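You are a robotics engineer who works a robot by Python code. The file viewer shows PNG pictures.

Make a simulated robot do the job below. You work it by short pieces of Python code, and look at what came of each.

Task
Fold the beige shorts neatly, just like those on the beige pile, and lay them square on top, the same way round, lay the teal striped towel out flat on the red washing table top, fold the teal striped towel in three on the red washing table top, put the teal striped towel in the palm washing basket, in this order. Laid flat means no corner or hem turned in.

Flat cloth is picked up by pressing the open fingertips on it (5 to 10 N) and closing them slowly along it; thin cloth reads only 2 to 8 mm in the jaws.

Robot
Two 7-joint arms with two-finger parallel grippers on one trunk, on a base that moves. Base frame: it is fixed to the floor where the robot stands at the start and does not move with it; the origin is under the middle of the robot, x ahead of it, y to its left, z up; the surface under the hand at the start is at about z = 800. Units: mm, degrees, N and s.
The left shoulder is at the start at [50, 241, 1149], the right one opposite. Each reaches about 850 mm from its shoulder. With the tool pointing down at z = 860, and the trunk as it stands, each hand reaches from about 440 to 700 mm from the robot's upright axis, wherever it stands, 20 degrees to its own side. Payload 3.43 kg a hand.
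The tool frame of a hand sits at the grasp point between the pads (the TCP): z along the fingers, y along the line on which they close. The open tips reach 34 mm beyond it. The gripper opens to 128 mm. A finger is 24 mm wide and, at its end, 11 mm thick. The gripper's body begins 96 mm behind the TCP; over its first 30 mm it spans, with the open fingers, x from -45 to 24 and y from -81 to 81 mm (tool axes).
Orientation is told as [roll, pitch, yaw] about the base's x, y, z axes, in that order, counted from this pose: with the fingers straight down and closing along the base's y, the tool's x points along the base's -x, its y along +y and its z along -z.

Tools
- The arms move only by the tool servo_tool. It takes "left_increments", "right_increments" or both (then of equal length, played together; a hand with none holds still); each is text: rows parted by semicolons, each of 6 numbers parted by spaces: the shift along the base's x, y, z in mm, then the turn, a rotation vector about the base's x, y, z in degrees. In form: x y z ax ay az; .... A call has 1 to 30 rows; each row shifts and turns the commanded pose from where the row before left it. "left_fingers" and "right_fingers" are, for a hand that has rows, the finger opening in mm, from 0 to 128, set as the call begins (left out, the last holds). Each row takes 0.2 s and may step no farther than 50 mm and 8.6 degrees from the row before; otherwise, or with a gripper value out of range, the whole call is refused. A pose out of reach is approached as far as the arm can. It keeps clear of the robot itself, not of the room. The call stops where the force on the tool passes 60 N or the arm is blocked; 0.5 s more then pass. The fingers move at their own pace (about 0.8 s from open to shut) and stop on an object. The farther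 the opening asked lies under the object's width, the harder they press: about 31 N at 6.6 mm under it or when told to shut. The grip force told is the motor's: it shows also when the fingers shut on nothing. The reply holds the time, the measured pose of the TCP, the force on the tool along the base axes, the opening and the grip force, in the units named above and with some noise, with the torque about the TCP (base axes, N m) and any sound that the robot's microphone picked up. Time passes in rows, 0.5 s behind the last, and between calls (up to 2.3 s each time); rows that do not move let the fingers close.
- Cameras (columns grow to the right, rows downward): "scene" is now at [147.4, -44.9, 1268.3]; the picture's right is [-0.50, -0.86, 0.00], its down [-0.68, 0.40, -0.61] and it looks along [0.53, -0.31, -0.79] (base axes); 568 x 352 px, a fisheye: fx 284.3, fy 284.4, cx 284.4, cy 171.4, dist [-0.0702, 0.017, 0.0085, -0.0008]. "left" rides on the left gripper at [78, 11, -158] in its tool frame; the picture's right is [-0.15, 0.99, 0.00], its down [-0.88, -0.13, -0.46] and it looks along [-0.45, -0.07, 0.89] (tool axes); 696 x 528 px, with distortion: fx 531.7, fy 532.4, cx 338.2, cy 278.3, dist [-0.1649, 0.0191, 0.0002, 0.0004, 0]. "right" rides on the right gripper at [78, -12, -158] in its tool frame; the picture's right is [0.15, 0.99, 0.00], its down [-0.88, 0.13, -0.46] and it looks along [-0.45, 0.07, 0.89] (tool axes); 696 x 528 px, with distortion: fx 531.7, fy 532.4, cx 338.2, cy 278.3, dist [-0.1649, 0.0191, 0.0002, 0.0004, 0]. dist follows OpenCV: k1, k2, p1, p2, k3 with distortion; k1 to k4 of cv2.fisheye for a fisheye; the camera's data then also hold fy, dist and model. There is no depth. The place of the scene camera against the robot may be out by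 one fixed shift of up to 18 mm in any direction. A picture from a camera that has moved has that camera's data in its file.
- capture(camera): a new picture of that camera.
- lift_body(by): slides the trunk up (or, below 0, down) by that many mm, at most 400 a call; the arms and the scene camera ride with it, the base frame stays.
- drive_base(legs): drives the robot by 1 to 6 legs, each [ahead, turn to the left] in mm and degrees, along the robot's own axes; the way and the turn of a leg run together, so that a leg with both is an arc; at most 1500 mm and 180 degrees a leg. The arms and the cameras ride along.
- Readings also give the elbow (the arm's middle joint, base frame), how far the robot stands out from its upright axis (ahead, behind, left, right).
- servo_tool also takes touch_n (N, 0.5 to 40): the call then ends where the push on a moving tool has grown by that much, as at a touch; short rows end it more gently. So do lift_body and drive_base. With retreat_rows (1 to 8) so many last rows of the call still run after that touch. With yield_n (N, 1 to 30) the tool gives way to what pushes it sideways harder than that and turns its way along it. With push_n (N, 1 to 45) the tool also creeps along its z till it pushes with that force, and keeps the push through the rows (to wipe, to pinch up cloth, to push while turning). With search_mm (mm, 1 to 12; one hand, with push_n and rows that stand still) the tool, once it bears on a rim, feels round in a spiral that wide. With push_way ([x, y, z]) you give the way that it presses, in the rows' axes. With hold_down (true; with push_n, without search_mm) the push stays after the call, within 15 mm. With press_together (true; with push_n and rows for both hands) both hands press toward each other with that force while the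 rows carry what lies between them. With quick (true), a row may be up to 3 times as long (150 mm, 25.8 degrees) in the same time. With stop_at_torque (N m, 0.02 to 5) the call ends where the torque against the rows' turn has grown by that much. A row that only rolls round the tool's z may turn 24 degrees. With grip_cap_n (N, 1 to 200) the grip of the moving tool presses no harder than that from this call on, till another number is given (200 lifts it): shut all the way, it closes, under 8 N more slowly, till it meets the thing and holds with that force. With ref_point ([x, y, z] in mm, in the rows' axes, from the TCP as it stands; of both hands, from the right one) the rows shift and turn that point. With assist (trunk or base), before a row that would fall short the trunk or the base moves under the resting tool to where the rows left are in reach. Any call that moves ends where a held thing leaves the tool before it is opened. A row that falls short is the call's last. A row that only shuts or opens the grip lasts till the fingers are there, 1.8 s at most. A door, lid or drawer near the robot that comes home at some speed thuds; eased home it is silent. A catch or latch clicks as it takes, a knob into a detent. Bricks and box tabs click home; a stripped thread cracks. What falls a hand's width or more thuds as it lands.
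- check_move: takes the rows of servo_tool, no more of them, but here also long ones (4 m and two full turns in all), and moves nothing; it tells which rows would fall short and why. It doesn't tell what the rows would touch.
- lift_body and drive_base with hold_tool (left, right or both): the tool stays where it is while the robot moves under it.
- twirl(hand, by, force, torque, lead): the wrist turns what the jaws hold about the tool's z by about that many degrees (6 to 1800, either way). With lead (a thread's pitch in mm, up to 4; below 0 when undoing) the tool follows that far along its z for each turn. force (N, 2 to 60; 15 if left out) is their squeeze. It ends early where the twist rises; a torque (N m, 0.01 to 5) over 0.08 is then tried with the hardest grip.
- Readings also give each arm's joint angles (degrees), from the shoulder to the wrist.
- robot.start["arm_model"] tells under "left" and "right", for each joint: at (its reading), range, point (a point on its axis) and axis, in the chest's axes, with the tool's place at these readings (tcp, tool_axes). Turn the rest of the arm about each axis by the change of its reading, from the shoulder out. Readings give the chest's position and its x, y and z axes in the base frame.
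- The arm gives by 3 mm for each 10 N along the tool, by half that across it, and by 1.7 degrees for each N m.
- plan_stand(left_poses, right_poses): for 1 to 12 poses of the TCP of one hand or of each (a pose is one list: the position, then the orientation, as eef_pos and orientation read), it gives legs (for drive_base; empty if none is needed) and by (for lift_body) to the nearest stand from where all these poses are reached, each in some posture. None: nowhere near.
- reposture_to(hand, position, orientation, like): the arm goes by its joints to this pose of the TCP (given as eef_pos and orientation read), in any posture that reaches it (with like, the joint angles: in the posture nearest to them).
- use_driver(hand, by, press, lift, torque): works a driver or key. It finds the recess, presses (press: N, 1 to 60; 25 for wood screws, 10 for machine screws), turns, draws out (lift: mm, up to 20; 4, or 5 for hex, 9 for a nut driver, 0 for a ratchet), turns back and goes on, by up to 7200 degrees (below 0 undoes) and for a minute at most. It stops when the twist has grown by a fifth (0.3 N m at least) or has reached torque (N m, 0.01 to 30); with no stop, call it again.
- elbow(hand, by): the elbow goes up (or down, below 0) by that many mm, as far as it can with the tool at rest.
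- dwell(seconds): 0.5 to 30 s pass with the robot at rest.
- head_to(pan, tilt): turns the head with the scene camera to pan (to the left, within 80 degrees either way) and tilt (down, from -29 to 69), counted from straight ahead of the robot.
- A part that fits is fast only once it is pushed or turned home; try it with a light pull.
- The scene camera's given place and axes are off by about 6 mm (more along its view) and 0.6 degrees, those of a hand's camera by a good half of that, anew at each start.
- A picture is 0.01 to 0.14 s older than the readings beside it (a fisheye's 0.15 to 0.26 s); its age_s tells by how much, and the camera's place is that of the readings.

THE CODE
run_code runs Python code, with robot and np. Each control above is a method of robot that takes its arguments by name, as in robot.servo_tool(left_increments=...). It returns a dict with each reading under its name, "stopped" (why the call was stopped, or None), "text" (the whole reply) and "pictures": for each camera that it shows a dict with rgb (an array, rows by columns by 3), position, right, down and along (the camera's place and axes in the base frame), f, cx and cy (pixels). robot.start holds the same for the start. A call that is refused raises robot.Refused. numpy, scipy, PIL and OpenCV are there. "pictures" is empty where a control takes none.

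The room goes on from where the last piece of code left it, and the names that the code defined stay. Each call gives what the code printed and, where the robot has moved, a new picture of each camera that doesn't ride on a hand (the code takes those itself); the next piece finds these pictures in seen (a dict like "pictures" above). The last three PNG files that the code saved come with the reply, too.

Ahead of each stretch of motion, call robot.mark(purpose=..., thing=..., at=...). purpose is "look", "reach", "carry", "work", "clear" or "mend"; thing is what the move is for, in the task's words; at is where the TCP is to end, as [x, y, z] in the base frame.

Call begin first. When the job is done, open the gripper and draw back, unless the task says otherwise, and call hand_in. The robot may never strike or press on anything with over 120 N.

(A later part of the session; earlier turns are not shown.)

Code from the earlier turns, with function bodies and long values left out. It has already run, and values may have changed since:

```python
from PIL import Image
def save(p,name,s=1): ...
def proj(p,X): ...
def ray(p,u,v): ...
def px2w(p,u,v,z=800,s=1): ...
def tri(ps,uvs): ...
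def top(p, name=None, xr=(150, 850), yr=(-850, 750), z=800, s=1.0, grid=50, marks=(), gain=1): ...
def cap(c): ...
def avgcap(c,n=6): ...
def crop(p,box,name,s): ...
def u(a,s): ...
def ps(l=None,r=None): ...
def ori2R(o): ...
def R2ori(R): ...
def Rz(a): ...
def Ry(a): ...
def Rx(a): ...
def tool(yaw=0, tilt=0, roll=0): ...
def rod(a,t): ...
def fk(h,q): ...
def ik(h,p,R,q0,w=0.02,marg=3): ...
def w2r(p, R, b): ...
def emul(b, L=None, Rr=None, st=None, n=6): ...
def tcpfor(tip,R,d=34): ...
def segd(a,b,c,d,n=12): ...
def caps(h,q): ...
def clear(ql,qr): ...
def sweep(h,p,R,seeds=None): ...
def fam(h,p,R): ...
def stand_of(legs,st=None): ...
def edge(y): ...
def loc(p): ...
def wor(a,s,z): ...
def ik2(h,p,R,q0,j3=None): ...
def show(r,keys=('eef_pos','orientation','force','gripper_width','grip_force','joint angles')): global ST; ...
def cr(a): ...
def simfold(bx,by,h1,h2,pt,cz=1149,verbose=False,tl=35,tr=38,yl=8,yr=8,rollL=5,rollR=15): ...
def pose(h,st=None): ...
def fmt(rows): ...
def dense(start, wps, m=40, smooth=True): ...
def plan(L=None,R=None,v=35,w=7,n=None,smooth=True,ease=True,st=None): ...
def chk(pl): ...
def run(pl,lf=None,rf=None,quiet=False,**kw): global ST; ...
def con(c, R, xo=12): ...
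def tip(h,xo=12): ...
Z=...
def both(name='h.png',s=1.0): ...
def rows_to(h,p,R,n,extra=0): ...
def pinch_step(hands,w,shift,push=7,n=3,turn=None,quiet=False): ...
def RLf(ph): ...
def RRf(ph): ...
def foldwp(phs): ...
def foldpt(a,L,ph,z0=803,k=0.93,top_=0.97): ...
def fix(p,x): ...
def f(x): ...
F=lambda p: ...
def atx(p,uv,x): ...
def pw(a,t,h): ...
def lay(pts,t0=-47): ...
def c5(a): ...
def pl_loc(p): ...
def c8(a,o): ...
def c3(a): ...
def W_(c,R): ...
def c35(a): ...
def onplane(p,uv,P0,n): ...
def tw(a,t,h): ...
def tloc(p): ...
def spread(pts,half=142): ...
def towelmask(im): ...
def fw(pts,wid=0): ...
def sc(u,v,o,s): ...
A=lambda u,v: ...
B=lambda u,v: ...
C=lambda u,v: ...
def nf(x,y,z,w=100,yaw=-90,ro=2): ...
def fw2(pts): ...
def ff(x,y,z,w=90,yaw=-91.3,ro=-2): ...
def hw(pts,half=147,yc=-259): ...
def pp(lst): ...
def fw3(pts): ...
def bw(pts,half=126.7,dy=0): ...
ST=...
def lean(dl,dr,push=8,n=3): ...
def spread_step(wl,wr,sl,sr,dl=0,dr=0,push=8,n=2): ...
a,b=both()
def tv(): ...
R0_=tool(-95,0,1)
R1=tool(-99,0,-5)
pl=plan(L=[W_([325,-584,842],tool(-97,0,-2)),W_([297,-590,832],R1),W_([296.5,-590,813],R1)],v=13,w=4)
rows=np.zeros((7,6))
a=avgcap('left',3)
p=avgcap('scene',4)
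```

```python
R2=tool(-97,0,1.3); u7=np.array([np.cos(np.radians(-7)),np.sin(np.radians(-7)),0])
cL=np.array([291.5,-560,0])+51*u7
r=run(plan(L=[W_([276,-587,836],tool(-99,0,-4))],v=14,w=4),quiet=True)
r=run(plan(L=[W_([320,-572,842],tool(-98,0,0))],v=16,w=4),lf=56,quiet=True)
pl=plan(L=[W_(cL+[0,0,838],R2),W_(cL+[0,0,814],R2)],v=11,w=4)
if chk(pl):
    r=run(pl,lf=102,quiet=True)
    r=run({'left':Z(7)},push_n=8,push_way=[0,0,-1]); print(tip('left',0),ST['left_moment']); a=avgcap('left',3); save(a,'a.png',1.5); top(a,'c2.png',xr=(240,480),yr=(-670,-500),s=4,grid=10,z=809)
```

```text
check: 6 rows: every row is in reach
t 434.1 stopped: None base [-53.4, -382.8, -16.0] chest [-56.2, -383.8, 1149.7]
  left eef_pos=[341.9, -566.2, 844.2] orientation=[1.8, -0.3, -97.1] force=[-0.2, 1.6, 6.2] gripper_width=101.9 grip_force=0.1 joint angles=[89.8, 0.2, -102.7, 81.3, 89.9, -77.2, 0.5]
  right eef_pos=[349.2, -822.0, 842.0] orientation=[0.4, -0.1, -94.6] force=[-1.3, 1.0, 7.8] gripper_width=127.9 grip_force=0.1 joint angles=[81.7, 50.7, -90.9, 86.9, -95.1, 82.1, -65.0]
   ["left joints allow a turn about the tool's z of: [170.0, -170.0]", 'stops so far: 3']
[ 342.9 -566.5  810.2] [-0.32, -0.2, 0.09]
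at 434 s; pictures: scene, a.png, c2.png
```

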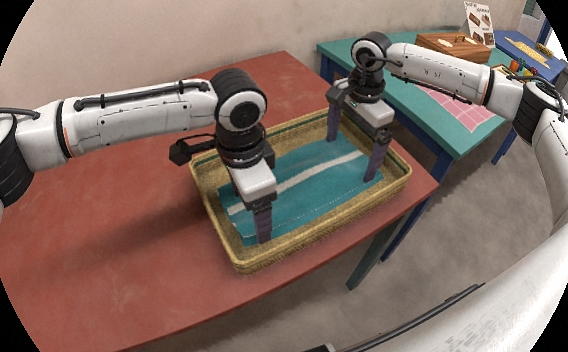

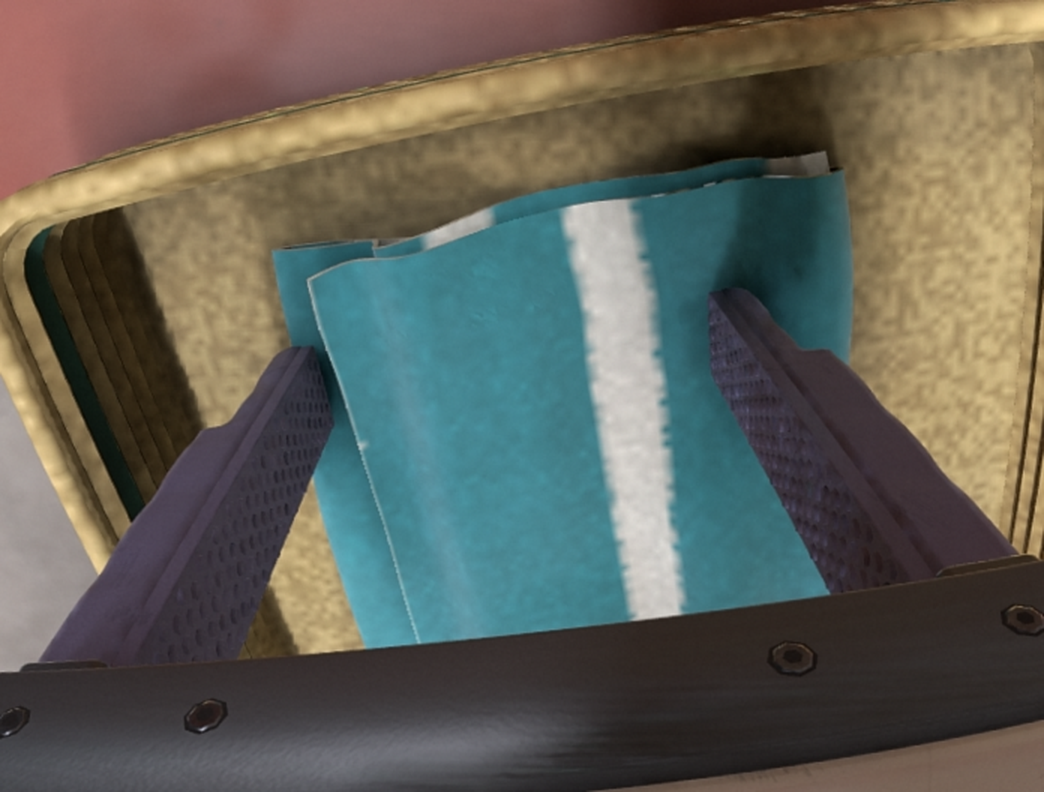

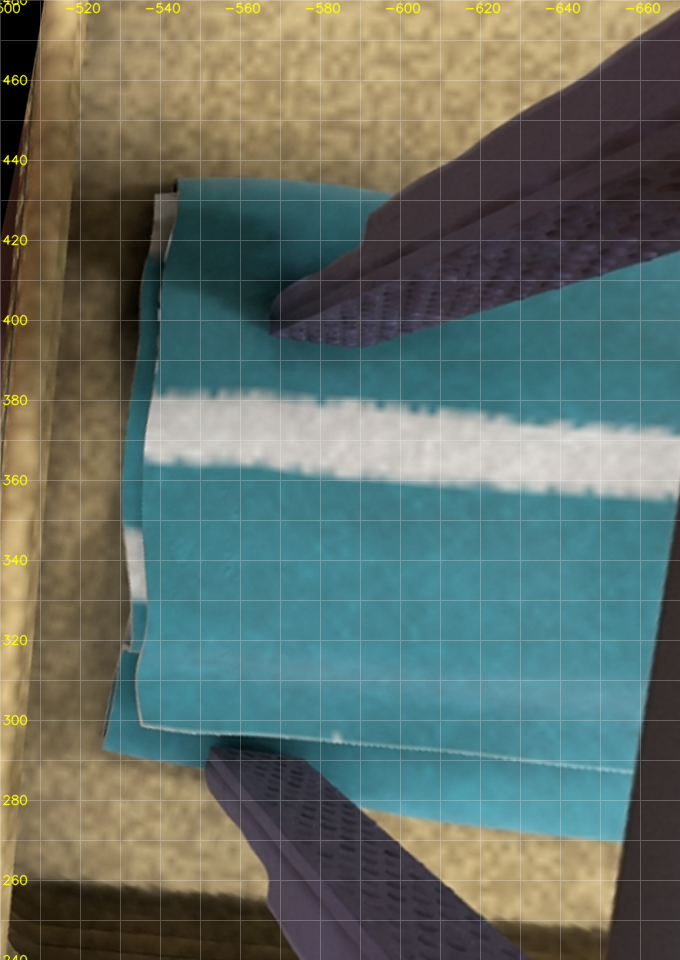

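```python
robot.mark(purpose='clear',thing='teal striped towel',at=[335,-690,1010])
tl=tip('left',0); tr=tip('right',0)
pl=plan(L=[W_(tl+[0,0,30],tool(-97,0,1)),W_([350,-562,975],tool(-95,0,0))],R=[W_(tr+[0,0,30],tool(-94.5,0,0)),W_([335,-815,975],tool(-95,0,0))],v=24,w=5)
if chk(pl):
    r=run(pl)
    a=avgcap('left',4); b=avgcap('right',4); both(); p=avgcap('scene',6); PF=F(p)
    crop(p,(180,90,425,285),'c.png',5)
    top(PF,'t.png',xr=(200,560),yr=(-940,-460),s=2.3,grid=20,z=812)
```

```text
check: 9 rows: every row is in reach
t 436.3 stopped: None base [-53.5, -382.8, -16.0] chest [-55.5, -384.4, 1148.8]
  left eef_pos=[348.6, -561.9, 1006.7] orientation=[-0.6, 0.3, -94.9] force=[2.4, 2.5, -0.3] gripper_width=102.2 grip_force=0.1 joint angles=[103.4, 1.3, -89.9, 77.6, 103.6, -93.6, -2.0]
  right eef_pos=[334.4, -815.3, 1004.4] orientation=[0.6, 0.3, -95.0] force=[-0.3, -0.3, -0.9] gripper_width=127.9 grip_force=0.0 joint angles=[96.4, 52.5, -82.6, 90.9, -85.8, 101.8, -62.2]
   ["left joints allow a turn about the tool's z of: [170.0, -180.0]", "right joints allow a turn about the tool's z of: [230.0, -110.0]", 'stops so far: 3']
at 436 s; pictures: scene, h.png, c.png, t.png
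```

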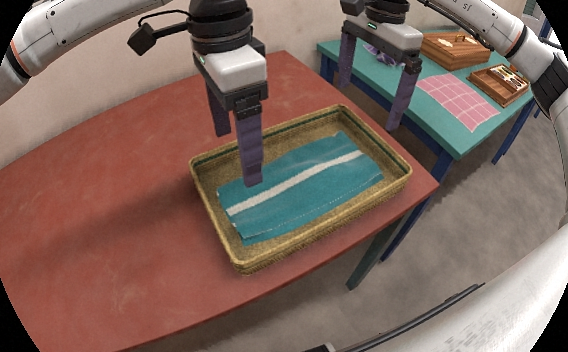

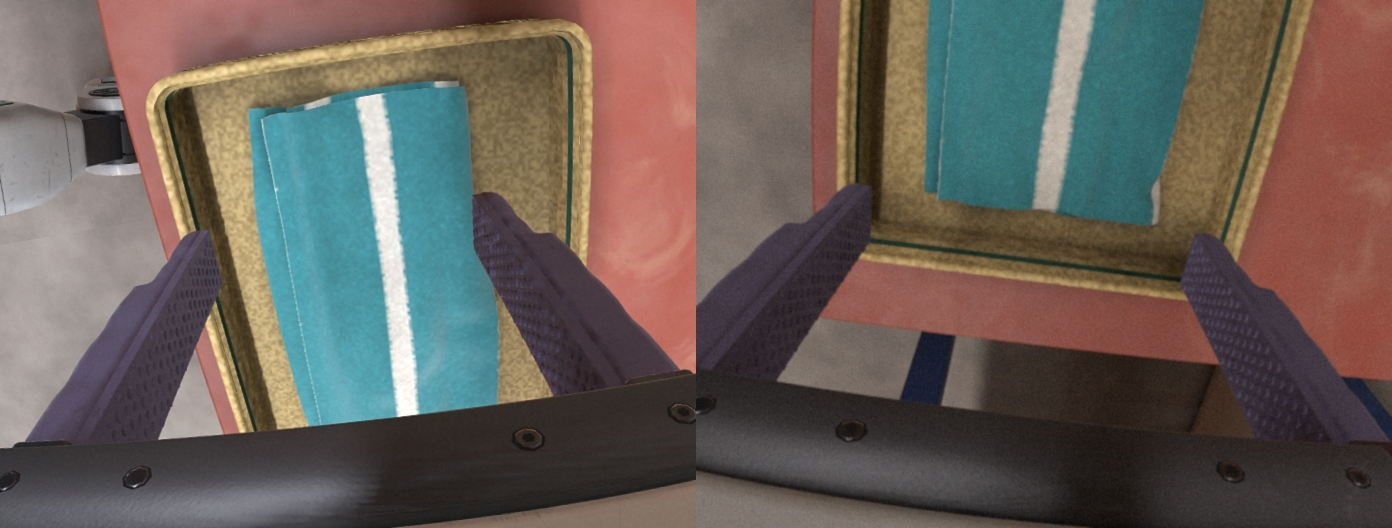

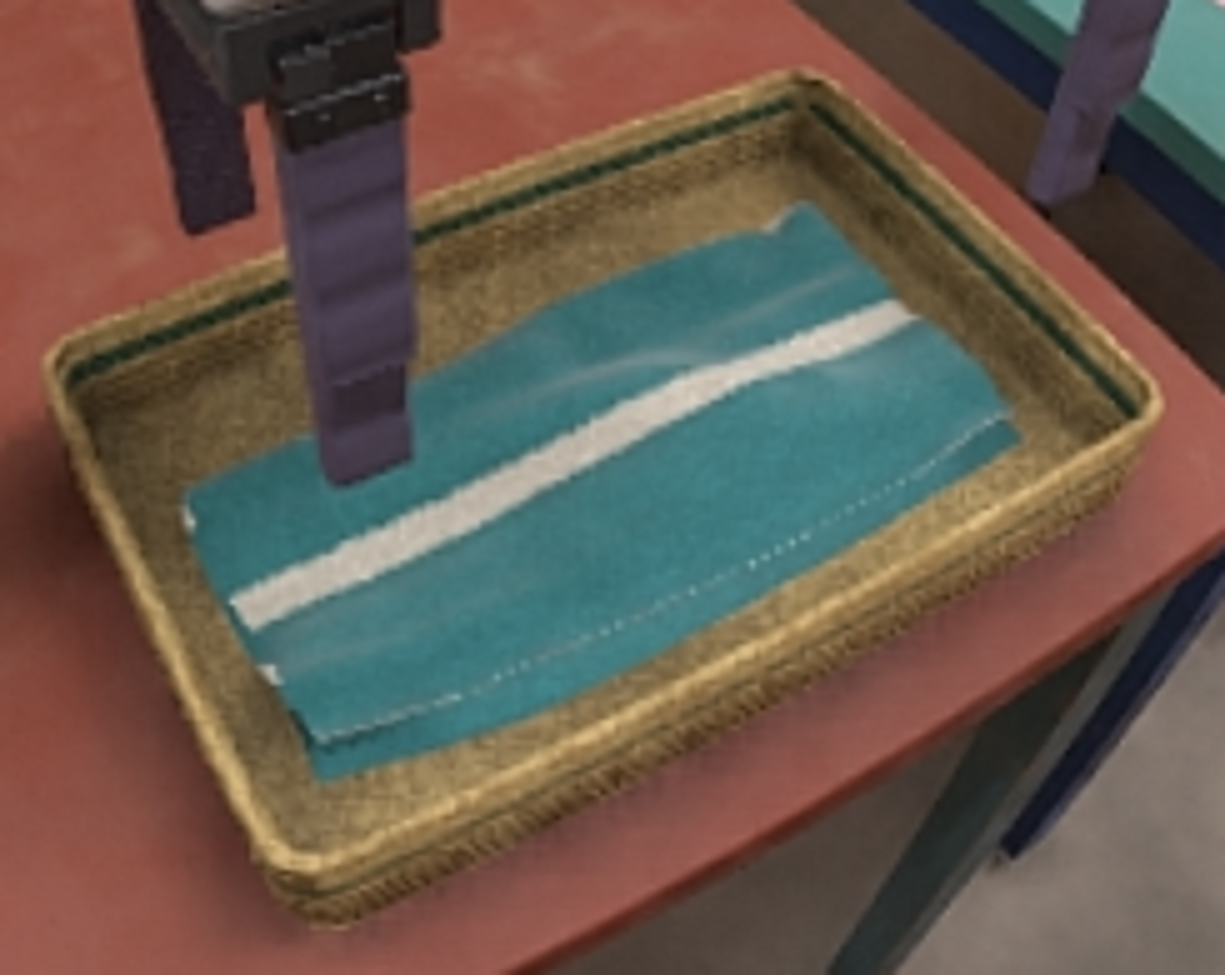

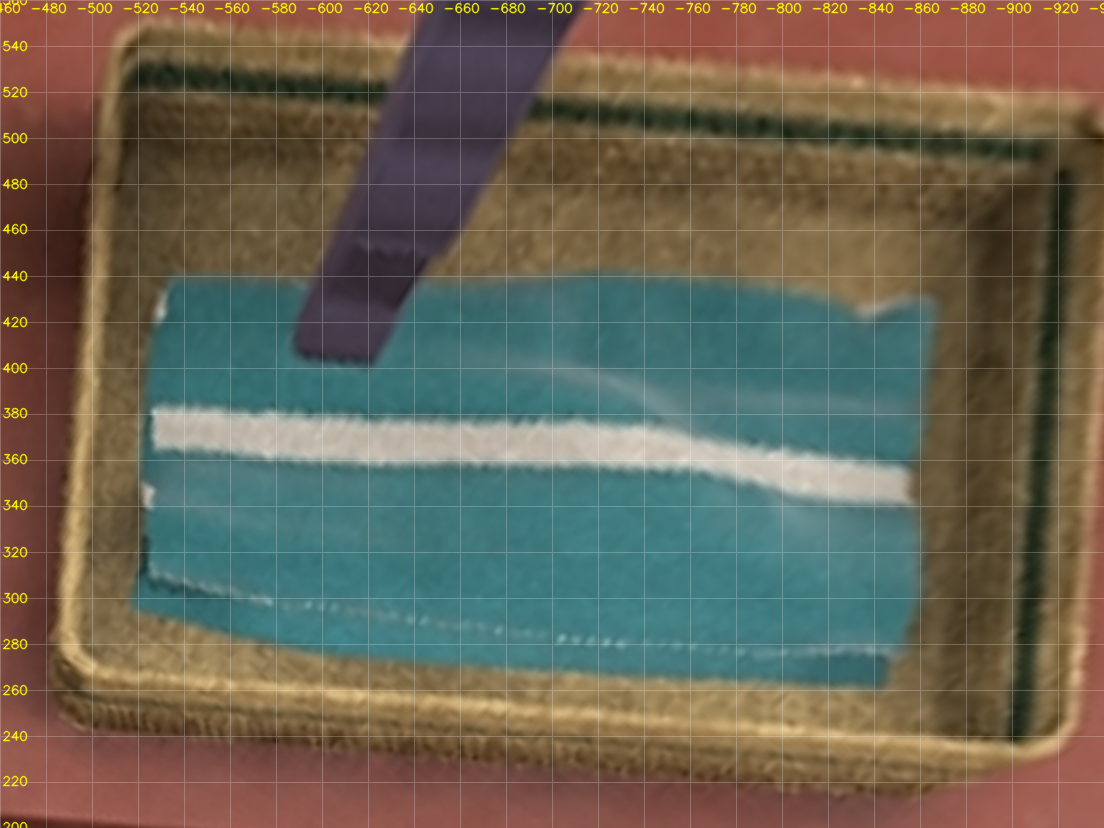

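```python
pl=plan(L=[W_([305,-420,1030],tool(-95,0,8))],R=[W_([225,-790,1030],tool(-95,0,8))],v=26,w=5)
robot.mark(purpose='clear',thing='teal striped towel',at=[260,-605,1064])
if chk(pl):
    r=run(pl)
p=avgcap('scene',5); crop(p,(0,0,568,352),'s.png',2.2)
top(F(p),'t.png',xr=(180,580),yr=(-960,-440),s=2,z=858,grid=20)
```

```text
check: 8 rows: every row is in reach
t 438.8 stopped: None base [-53.4, -382.8, -16.0] chest [-55.5, -384.4, 1148.4]
  left eef_pos=[300.9, -419.4, 1063.5] orientation=[8.0, 0.1, -94.9] force=[-0.8, 1.6, 0.0] gripper_width=102.2 grip_force=0.0 joint angles=[113.1, 25.7, -84.0, 115.9, 108.0, -96.8, 12.9]
  right eef_pos=[220.6, -789.6, 1064.3] orientation=[7.7, 0.0, -95.0] force=[-1.5, -0.1, 0.8] gripper_width=127.9 grip_force=0.1 joint angles=[104.7, 70.9, -76.2, 119.6, -76.5, 105.4, -50.0]
   ["left joints allow a turn about the tool's z of: [180.0, -200.0]", "right joints allow a turn about the tool's z of: [220.0, -120.0]", 'stops so far: 3']
at 439 s; pictures: scene, s.png, t.png
```

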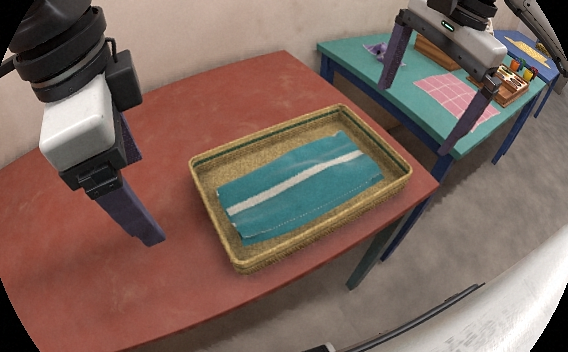

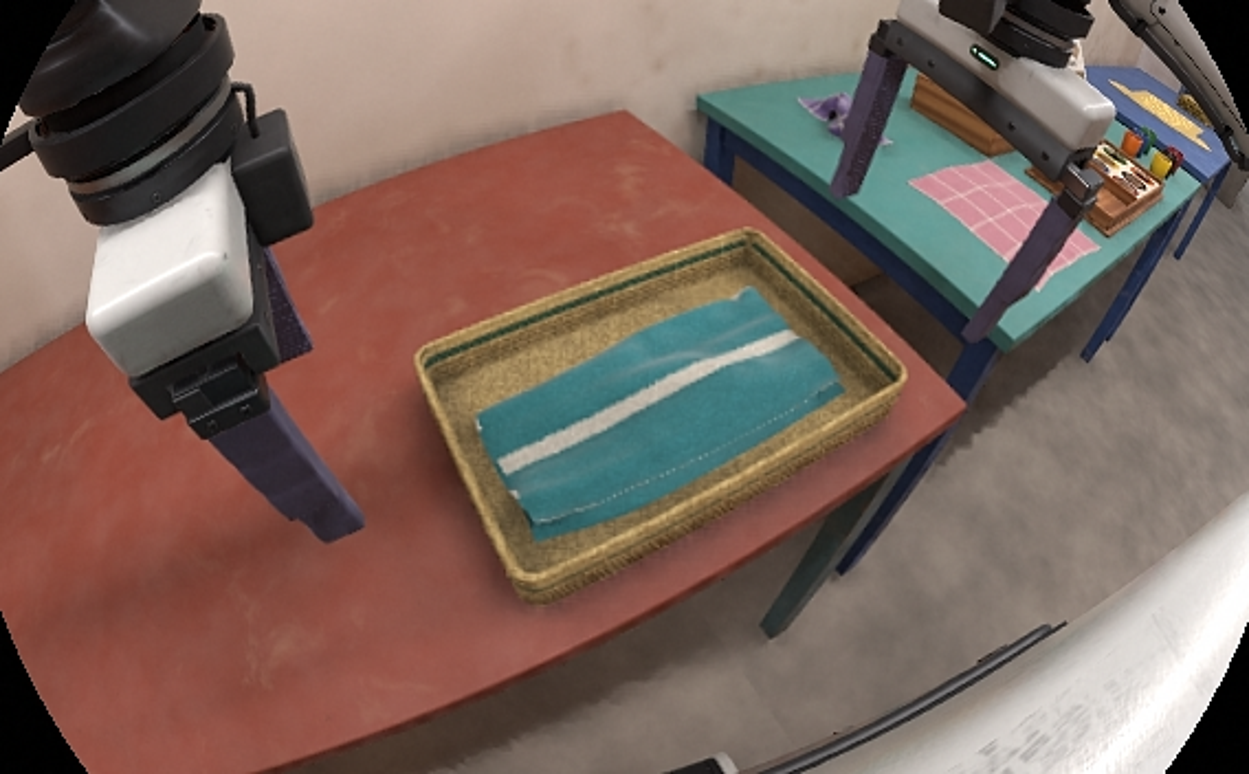

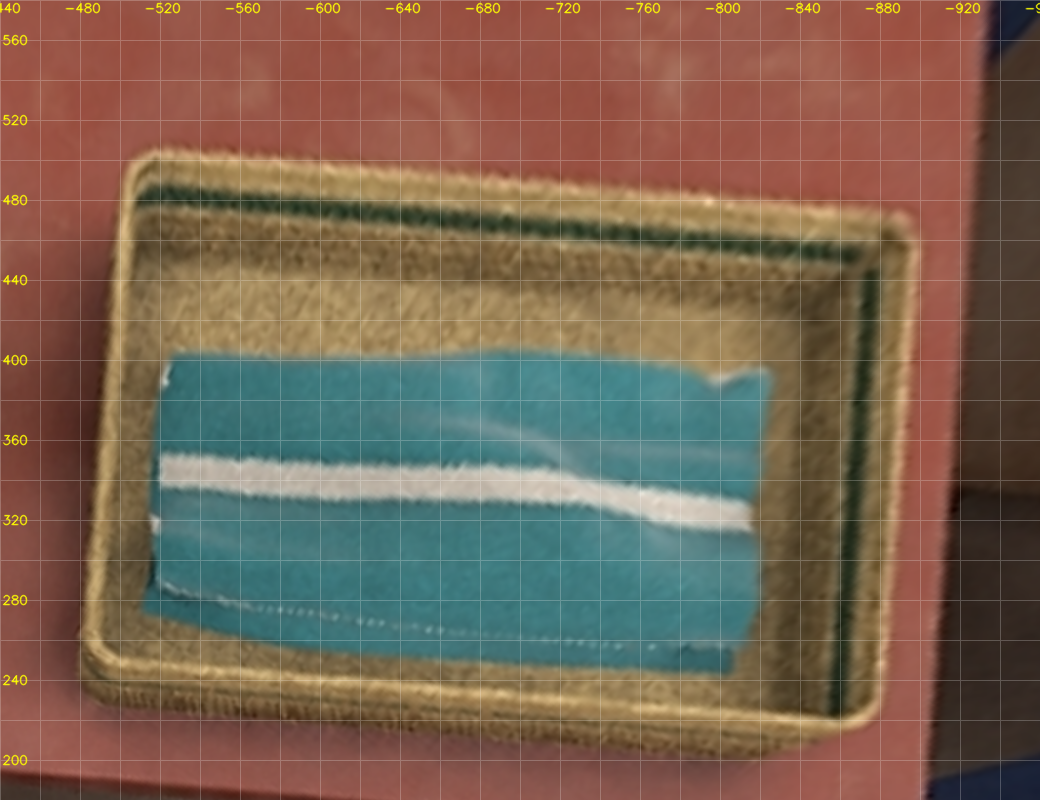

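Request:
hand_in()

```text
Handed in.
```

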